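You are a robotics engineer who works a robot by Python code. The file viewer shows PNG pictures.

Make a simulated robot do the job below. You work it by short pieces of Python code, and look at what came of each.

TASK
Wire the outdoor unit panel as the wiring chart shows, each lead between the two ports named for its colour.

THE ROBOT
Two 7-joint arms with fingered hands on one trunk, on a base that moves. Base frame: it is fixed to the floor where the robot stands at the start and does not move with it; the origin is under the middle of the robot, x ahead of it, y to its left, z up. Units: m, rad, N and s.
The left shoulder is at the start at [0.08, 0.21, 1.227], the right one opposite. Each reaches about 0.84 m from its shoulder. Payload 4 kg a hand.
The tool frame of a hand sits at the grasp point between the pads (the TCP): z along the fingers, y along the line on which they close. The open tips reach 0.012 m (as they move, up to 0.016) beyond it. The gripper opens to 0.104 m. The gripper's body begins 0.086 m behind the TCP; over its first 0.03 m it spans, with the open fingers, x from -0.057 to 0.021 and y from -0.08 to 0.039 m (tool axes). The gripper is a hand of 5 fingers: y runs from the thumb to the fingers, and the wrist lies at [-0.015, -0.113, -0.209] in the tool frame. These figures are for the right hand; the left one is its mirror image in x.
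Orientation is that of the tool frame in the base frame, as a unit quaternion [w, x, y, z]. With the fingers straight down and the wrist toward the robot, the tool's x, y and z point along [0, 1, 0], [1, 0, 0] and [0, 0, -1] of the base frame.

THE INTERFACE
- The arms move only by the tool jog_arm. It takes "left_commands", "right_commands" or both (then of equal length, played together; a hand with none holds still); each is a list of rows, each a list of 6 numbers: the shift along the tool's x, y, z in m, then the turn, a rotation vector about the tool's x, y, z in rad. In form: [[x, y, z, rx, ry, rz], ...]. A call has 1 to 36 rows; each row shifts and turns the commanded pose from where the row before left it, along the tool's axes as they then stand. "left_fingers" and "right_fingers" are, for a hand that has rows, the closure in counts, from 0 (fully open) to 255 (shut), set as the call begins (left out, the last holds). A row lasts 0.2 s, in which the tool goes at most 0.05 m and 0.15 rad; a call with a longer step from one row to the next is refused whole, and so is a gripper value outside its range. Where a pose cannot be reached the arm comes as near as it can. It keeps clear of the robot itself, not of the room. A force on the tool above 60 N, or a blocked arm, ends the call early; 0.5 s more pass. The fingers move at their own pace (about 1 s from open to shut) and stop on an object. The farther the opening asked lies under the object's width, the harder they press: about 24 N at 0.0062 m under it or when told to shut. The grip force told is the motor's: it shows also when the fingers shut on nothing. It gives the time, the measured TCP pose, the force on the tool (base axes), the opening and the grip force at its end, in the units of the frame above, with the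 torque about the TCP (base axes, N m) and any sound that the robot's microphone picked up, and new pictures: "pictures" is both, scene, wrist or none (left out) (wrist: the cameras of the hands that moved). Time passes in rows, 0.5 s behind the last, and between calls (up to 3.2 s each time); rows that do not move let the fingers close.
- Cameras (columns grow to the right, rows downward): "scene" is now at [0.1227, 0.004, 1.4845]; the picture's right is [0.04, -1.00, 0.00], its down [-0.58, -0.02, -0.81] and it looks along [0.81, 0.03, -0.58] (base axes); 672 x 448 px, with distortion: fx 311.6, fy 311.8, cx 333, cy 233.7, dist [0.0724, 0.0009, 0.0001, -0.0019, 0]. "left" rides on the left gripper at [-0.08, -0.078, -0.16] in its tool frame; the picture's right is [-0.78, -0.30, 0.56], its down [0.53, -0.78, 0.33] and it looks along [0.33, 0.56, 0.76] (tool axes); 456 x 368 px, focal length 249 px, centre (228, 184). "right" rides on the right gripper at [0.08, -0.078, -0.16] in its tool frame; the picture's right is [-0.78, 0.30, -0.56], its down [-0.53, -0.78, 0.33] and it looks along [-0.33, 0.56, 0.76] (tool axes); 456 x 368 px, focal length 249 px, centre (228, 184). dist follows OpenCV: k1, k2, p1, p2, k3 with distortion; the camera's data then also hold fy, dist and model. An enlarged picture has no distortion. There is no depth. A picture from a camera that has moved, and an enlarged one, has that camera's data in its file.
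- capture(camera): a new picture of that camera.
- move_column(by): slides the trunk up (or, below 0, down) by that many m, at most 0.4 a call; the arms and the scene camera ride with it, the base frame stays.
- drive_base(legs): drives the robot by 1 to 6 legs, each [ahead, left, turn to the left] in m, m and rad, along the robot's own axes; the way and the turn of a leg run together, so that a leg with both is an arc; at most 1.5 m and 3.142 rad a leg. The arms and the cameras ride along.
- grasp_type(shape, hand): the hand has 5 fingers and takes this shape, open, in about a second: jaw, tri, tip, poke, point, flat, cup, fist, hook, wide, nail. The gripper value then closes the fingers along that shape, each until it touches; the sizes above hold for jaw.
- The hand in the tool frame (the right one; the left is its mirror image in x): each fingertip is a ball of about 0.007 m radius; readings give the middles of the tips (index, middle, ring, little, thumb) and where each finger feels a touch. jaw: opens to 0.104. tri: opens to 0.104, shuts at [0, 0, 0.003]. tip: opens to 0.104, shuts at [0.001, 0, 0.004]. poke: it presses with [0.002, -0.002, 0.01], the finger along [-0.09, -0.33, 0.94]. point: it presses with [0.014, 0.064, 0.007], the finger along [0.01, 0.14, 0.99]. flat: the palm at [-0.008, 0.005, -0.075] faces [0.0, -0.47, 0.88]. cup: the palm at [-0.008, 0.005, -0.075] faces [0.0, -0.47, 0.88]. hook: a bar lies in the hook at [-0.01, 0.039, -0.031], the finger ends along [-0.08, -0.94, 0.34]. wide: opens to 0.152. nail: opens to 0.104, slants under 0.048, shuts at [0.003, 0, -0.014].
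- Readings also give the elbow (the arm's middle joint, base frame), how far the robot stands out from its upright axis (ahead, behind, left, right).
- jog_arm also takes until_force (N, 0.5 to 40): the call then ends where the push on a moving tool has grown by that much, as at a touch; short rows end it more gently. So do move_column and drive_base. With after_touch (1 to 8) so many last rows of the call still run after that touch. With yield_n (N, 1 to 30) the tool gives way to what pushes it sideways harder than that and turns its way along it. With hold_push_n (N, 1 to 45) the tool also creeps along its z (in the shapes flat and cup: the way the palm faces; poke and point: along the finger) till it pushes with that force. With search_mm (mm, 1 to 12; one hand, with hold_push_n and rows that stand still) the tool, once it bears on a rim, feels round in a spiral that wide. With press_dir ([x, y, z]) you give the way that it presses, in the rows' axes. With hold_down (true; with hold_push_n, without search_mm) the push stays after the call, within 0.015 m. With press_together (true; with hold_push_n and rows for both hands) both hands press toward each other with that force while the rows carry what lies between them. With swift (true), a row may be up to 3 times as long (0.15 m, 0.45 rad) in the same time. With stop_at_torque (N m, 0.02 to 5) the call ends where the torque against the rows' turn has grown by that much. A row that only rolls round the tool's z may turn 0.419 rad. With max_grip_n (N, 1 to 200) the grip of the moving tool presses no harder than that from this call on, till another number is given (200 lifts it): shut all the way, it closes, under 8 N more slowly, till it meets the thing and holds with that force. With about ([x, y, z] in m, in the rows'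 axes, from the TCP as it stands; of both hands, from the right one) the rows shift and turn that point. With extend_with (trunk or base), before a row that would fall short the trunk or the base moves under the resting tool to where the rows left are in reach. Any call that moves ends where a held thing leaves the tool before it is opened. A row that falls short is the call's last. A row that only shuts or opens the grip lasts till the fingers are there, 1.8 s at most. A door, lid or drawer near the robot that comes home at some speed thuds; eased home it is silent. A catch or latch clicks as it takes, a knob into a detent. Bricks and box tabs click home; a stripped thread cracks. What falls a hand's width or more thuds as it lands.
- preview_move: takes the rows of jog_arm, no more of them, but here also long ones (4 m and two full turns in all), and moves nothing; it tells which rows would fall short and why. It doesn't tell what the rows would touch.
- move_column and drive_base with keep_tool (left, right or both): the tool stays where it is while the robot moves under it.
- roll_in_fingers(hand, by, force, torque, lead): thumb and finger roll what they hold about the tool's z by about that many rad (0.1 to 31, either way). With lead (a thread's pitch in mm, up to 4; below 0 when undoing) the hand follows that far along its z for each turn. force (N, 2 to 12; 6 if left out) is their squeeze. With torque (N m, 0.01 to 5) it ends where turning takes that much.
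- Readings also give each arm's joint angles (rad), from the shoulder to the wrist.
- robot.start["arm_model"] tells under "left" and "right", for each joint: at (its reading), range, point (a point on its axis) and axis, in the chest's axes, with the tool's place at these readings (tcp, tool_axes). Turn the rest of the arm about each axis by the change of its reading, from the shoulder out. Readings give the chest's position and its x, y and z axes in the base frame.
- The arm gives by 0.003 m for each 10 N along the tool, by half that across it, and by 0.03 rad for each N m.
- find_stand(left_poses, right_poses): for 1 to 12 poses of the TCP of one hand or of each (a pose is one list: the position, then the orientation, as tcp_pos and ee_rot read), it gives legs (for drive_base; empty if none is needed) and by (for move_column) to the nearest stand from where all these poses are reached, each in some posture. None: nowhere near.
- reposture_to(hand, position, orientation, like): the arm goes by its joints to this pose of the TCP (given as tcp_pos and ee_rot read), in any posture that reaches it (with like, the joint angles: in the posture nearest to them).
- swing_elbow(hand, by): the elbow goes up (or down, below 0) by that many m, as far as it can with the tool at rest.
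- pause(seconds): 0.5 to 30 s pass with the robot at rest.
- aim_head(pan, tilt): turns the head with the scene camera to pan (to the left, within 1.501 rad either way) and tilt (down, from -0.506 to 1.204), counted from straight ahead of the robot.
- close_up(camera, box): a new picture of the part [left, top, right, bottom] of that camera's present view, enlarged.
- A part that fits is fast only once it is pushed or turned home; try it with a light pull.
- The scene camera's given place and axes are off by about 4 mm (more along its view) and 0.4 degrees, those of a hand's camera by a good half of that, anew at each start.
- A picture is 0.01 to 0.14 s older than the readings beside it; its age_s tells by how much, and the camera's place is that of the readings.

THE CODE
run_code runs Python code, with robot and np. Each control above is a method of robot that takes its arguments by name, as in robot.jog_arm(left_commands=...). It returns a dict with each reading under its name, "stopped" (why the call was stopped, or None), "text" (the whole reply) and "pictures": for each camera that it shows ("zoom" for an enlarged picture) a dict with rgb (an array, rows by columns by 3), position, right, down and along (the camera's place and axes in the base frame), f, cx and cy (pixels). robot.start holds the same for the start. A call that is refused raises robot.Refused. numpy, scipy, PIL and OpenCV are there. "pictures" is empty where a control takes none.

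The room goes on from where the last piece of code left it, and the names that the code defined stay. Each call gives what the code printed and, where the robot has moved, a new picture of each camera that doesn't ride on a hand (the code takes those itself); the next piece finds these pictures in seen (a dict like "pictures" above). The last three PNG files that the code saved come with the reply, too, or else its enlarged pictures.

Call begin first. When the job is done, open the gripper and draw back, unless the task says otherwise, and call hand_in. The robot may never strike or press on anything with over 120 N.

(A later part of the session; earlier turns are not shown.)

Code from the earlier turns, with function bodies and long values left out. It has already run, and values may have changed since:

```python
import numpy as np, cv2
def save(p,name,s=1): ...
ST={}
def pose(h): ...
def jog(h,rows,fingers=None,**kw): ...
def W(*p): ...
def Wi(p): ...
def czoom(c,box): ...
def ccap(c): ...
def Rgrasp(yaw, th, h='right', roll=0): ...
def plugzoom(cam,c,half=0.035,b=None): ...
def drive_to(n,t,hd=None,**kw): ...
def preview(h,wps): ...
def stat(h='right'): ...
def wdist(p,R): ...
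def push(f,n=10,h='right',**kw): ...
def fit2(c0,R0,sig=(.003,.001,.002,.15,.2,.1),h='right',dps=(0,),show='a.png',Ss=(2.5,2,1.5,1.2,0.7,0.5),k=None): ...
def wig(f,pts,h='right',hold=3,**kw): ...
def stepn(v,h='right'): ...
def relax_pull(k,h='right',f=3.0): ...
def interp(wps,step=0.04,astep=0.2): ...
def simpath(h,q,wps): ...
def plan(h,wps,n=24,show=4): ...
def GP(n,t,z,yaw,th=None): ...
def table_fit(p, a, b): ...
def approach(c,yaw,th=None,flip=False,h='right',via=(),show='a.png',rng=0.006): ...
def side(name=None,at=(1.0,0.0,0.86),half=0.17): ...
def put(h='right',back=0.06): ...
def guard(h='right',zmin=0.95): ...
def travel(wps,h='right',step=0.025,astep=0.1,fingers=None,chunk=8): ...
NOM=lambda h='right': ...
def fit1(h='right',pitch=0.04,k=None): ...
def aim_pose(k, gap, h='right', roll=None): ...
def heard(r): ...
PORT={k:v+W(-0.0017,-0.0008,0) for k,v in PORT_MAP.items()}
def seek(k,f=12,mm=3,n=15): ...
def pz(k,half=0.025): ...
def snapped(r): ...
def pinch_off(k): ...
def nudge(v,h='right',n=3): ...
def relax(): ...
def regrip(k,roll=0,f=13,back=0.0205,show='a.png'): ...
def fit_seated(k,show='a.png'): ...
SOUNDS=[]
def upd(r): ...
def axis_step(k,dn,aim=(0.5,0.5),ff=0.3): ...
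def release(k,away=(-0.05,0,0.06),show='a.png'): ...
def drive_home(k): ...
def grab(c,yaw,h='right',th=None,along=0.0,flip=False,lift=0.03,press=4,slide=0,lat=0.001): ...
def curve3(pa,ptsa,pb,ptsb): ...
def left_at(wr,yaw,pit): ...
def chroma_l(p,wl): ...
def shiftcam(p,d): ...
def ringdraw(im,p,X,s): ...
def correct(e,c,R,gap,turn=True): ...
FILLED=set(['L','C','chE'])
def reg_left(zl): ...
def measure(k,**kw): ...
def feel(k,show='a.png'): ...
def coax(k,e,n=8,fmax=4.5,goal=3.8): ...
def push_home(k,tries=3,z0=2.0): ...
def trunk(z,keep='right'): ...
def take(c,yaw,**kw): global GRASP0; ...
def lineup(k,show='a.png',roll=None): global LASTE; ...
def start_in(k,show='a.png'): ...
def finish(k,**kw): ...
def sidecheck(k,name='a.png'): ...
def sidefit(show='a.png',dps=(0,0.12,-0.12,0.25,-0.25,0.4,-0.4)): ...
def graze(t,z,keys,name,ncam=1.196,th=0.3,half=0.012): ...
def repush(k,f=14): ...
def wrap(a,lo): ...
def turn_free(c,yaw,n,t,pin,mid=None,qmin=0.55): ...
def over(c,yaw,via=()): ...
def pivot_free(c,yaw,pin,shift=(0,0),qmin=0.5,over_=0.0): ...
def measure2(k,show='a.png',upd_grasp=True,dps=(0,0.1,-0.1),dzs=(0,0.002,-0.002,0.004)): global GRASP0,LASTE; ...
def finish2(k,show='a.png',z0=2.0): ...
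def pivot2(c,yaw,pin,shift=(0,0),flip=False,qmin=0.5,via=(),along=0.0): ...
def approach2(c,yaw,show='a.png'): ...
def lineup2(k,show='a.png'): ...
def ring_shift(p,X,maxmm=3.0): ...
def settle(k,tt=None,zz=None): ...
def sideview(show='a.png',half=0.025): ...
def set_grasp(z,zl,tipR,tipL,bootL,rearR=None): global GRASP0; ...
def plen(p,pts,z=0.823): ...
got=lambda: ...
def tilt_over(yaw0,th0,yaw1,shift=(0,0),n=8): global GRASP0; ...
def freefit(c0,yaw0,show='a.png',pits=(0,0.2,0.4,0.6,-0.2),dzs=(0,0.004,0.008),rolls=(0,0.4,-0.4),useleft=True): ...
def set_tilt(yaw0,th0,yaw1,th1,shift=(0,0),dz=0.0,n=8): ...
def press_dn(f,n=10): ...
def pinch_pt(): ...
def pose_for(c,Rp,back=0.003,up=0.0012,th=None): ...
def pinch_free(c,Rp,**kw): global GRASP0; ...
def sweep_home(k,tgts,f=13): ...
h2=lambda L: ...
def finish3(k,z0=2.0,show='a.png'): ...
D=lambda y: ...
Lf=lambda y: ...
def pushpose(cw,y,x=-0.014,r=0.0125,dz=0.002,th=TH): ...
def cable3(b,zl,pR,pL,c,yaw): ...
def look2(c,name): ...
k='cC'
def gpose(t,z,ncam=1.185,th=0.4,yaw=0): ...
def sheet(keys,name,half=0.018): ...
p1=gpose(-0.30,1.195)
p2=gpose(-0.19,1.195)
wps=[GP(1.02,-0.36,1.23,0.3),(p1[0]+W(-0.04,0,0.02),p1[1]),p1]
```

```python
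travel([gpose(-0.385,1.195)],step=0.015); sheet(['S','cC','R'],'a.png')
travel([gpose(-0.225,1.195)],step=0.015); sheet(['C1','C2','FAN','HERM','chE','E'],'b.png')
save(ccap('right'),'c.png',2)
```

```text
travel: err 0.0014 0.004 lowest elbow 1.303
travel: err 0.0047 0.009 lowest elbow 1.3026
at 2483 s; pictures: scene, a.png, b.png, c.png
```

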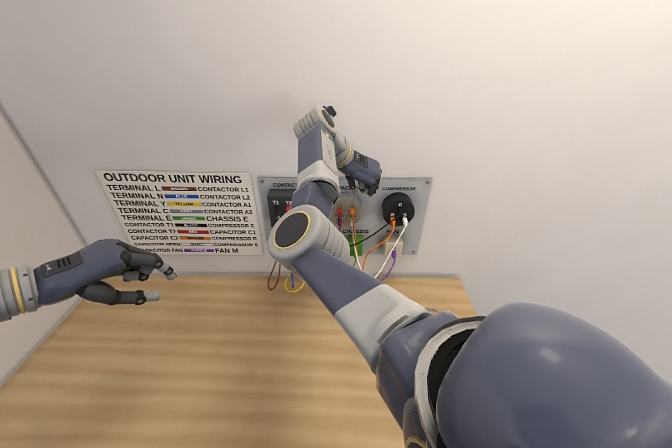

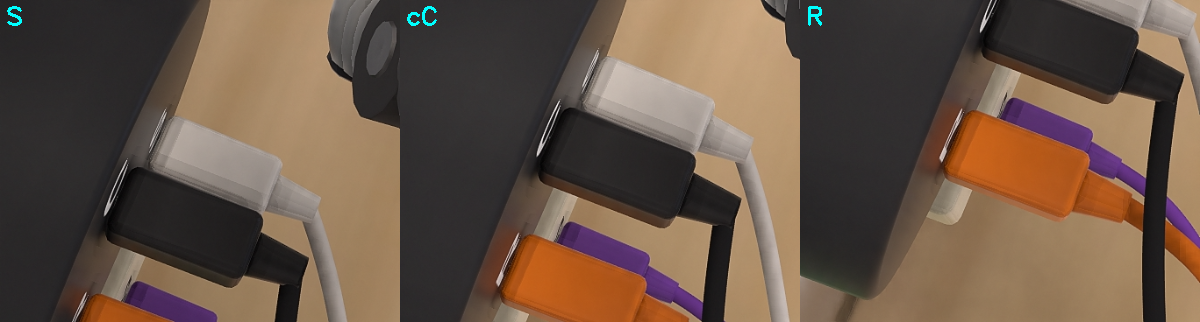

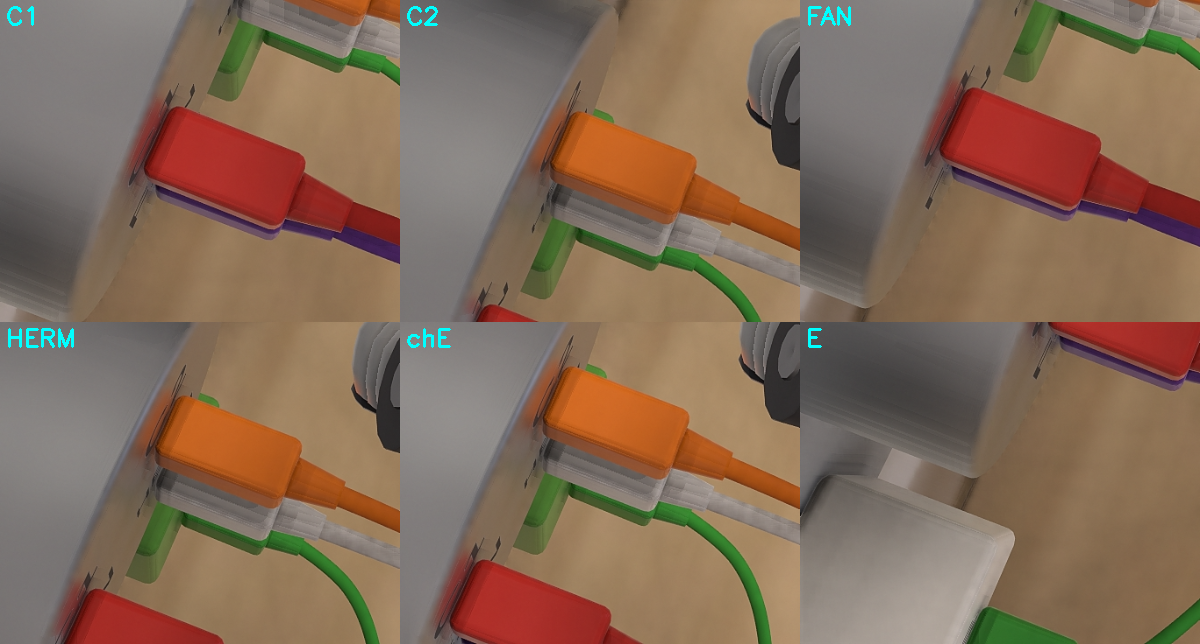

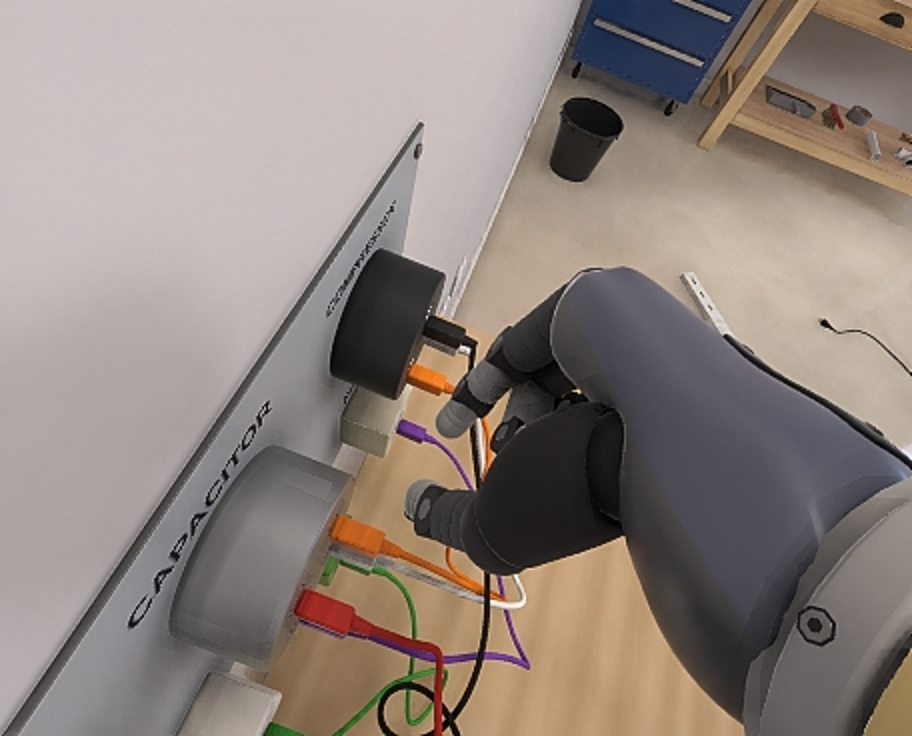

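```python
travel([gpose(-0.225,1.22,ncam=1.08)],step=0.015)
drive_to(0.317,0.02); stat()
p1=gpose(-0.09,1.195); p2=gpose(0.02,1.195,yaw=0.15,ncam=1.18)
print(wdist(*p1),wdist(*p2))
wps=[(p1[0]+W(-0.04,0,0.02),p1[1]),p1]
print(preview('right',wps+[p2]))
travel(wps,step=0.015); stat()
sheet(['T1','T2','A2','L1','L2','A1'],'a.png'); sheet(['L','N','Y','C','E','FAN'],'b.png')
```

```text
travel: err 0.0036 0.007 lowest elbow 1.2717
base (array([0.3188, 0.0206]), np.float64(0.7778200931848427))
tcp [ 1.0677 -0.0214  1.2197] q [-0.04  1.42  0.99  1.13 -1.73 -1.52  1.42] elbow [0.708 0.151 1.273] w 0.0179 F 0.0 t 2486.8
0.5681871356737612 0.5834574907573231
every row is in reach
right fingertips at the last pose, as now bent (base frame): [[1.166, 0.213, 1.192], [1.132, 0.224, 1.235], [1.114, 0.221, 1.237], [1.102, 0.217, 1.238], [1.154, 0.246, 1.193]]
travel: err 0.0027 0.004 lowest elbow 1.2967
tcp [ 1.1758 -0.0915  1.1958] q [ 0.38  1.53  1.    0.53 -1.68 -1.41  1.63] elbow [0.787 0.056 1.305] w 0.0179 F 0.1 t 2490.7
at 2491 s; pictures: scene, a.png, b.png
```

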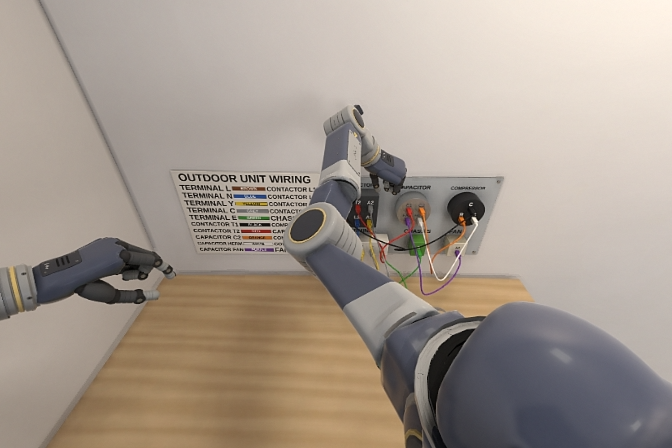

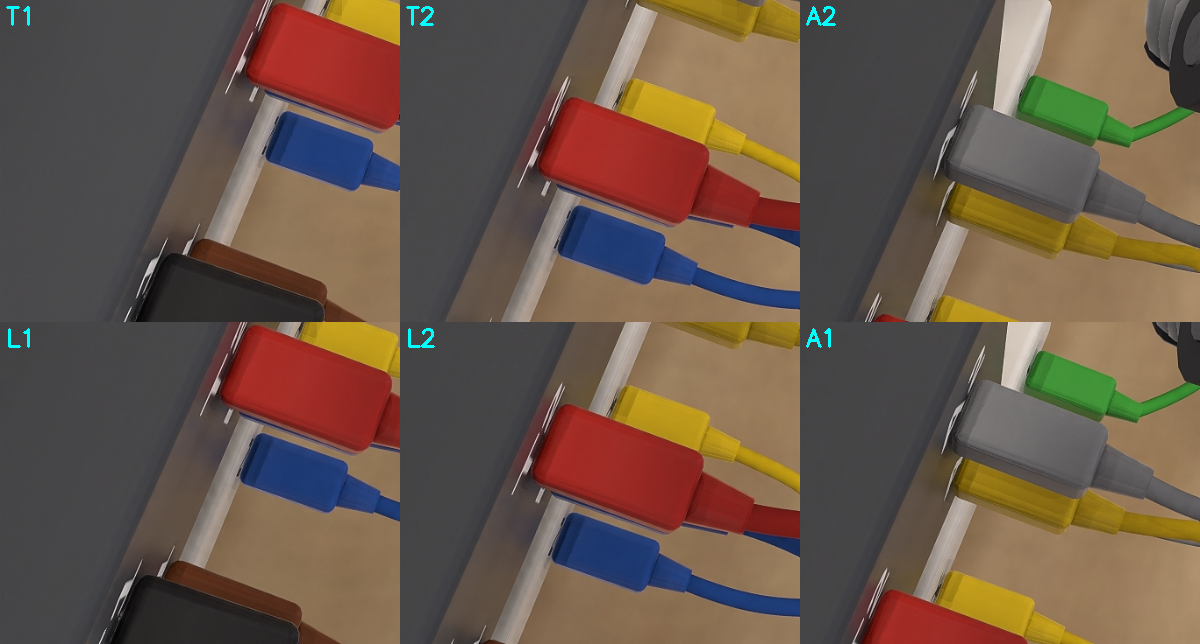

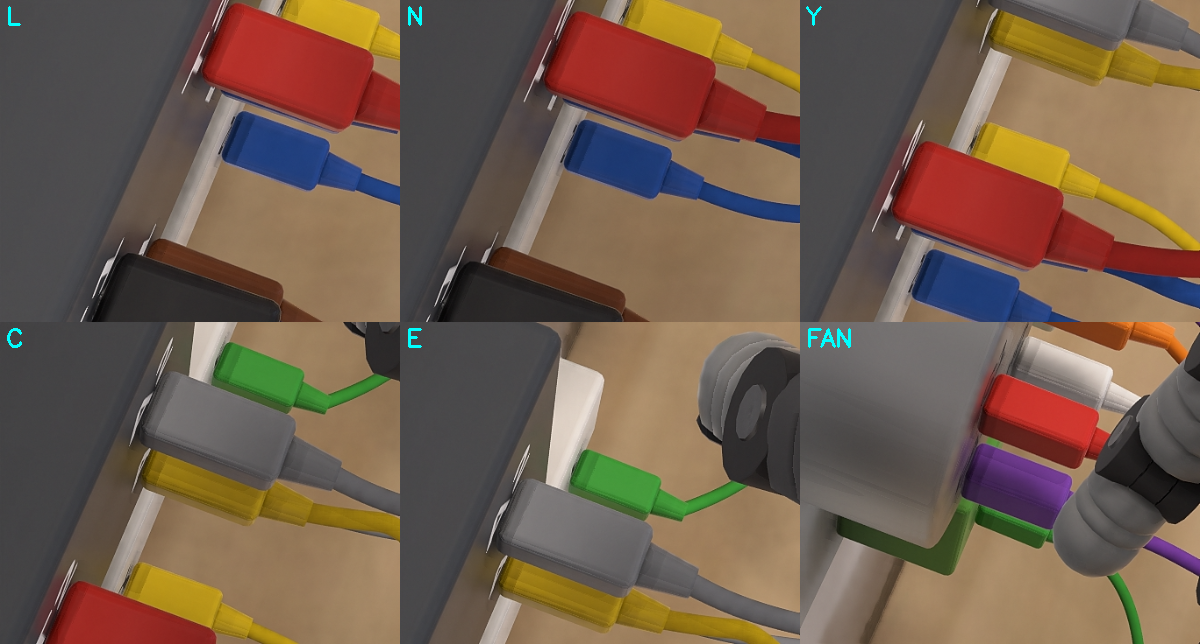

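```python
travel([gpose(-0.02,1.195,ncam=1.185)],step=0.015); stat()
sheet(['T1','L1','L2','L','C','Y'],'a.png')
travel([p2],step=0.015); stat()
sheet(['T1','L1','L2','L','C','Y'],'b.png')
```

```text
travel: err 0.0019 0.004 lowest elbow 1.314
tcp [ 1.172  -0.0205  1.1941] q [ 0.33  1.56  0.96  0.38 -1.68 -1.5   1.8 ] elbow [0.78  0.069 1.314] w 0.0179 F 0.0 t 2492.4
travel: err 0.001 0.008 lowest elbow 1.3132
tcp [1.1799 0.0208 1.1953] q [ 0.27  1.55  0.98  0.41 -1.68 -1.41  1.71] elbow [0.773 0.084 1.313] w 0.0179 F 0.0 t 2494.5
at 2495 s; pictures: scene, a.png, b.png
```

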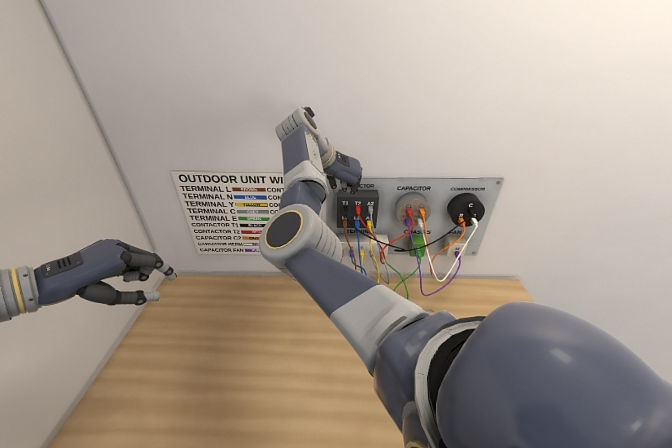

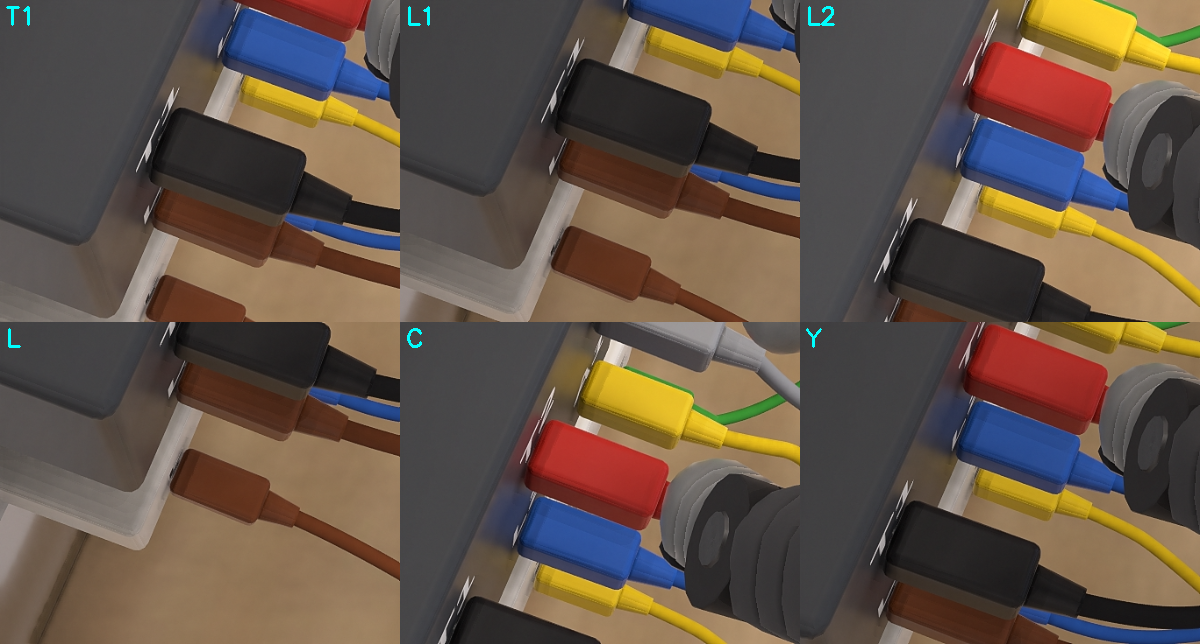

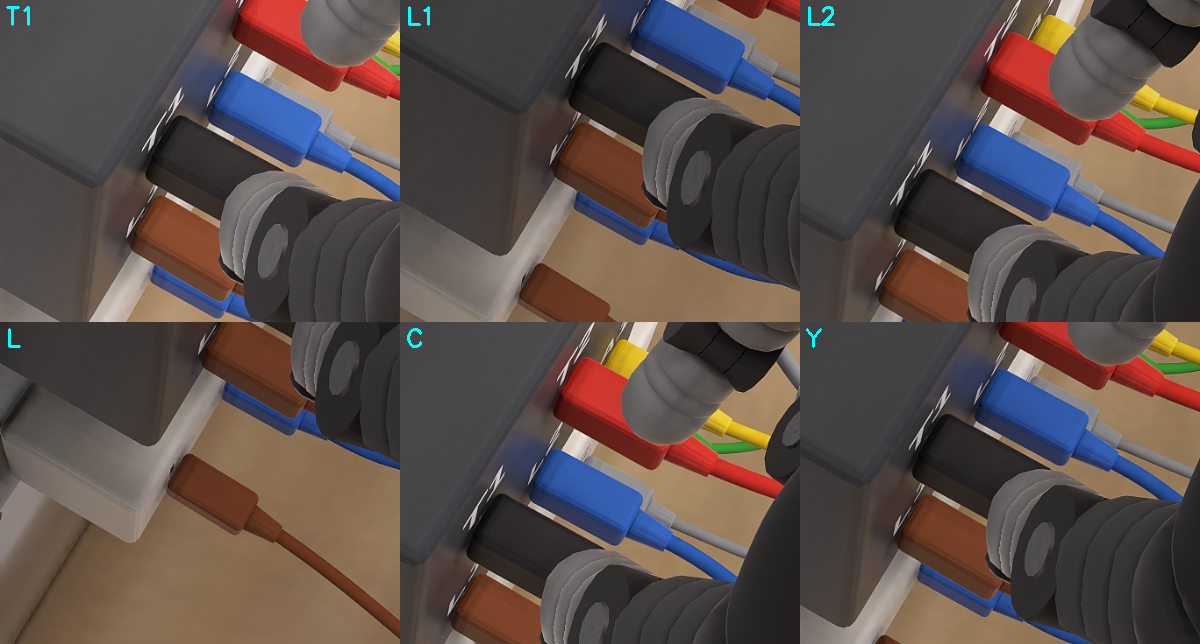

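```python
ims=[]
for t_ in (0.0,-0.055,-0.135):
    travel([gpose(t_,1.195,ncam=1.185)],step=0.015)
    ims.append(plugzoom('right',PORT['C']+W(-0.008,0,0),0.016)['rgb'])
save(np.concatenate(ims,1),'a.png',1.0)
```

```text
travel: err 0.0007 0.007 lowest elbow 1.3247
travel: err 0.0021 0.01 lowest elbow 1.3065
travel: err 0.0019 0.004 lowest elbow 1.3032
at 2499 s; pictures: scene, a.png
```

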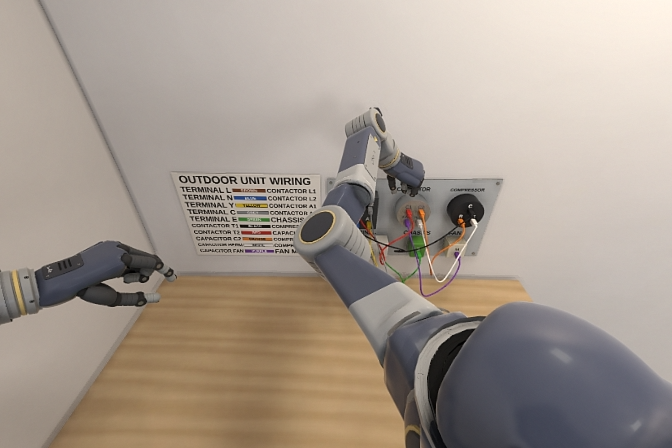

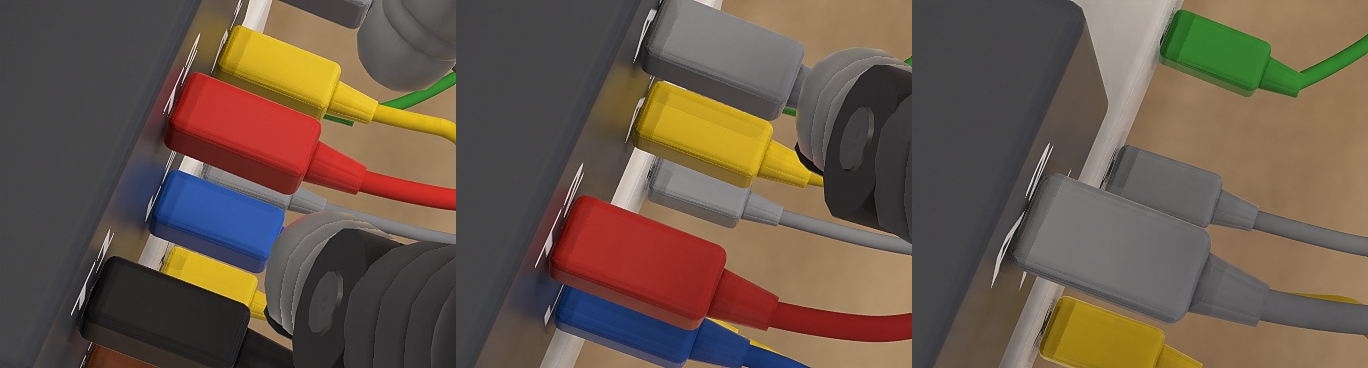

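```python
wps=[gpose(-0.135,1.22,ncam=1.07),GP(0.88,-0.28,1.15,0.6)]
print(preview('right',wps)); travel(wps,step=0.02)
upd(robot.swing_elbow(hand='right',by=-0.13))
jog('right',[[0.]*6]*6,fingers=0); jog('left',[[0.]*6]*6,fingers=0)
n0=len(SOUNDS); upd(robot.pause(seconds=10)); stat()
print(ST['right_gripper_width'],ST['left_gripper_width'],Wi(pose('left')[0]),SOUNDS[n0:],SOUNDS[-1])
save(plugzoom('scene',W(1.2,-0.16,1.02),0.22),'a.png',2)
```

```text
every row is in reach
right fingertips at the last pose, as now bent (base frame): [[0.927, -0.129, 1.147], [0.887, -0.139, 1.185], [0.872, -0.149, 1.184], [0.862, -0.158, 1.183], [0.902, -0.105, 1.148]]
travel: err 0.0028 0.01 lowest elbow 1.2349
tcp [ 0.8767 -0.2811  1.1496] q [ 0.71  0.74  1.03  2.11 -0.11 -1.81  0.05] elbow [ 0.71  -0.045  1.103] w 0.093 F 0.2 t 2529.1
0.093 0.0969 [0.7948 0.3227 1.2112] [] (2450.0, 'heard: snap')
at 2529 s; pictures: scene, a.png
```

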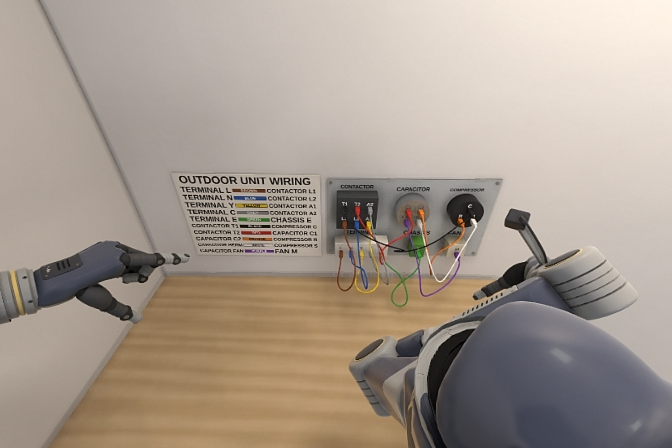

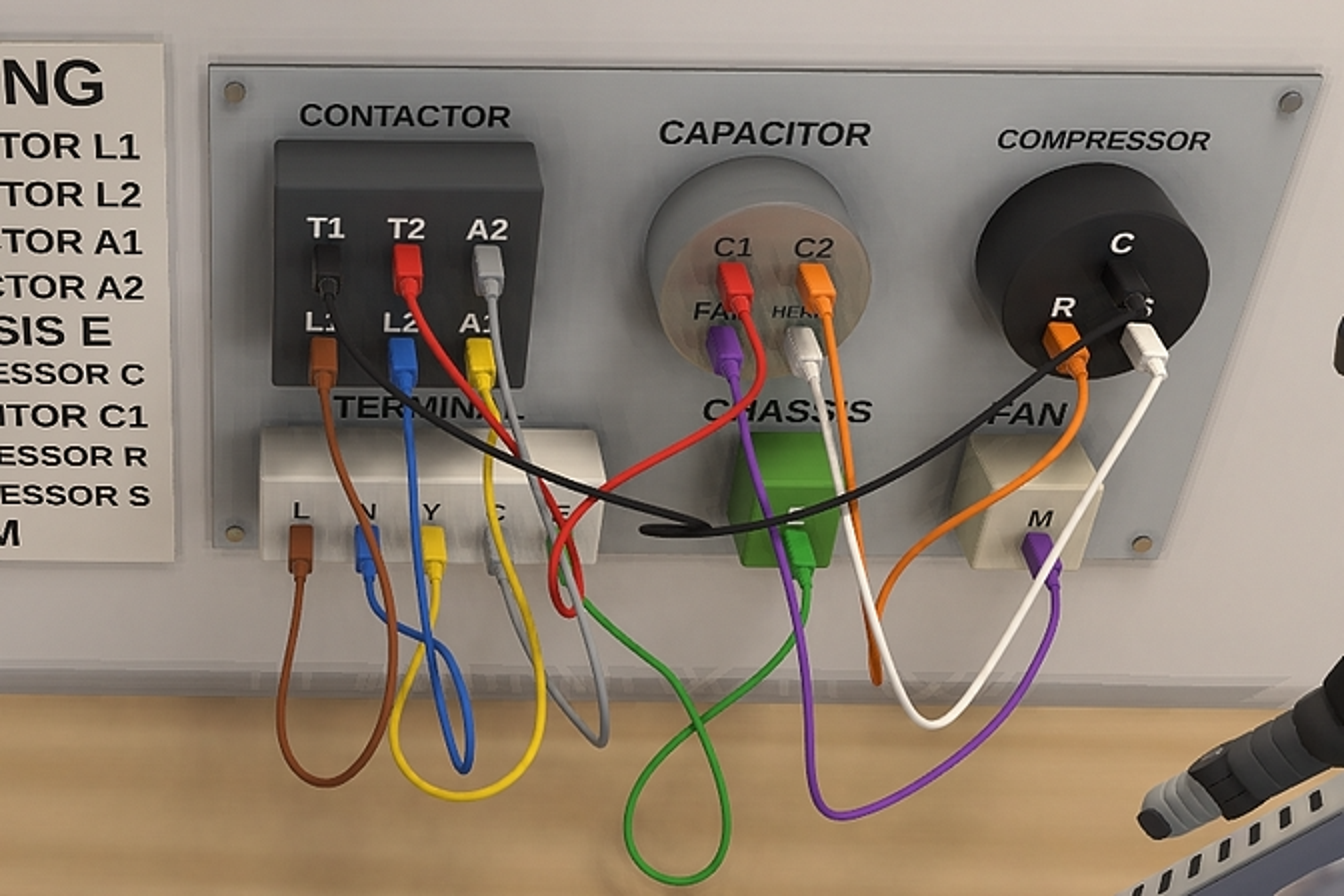

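Request:
hand_in()

```text
Handed in.
```

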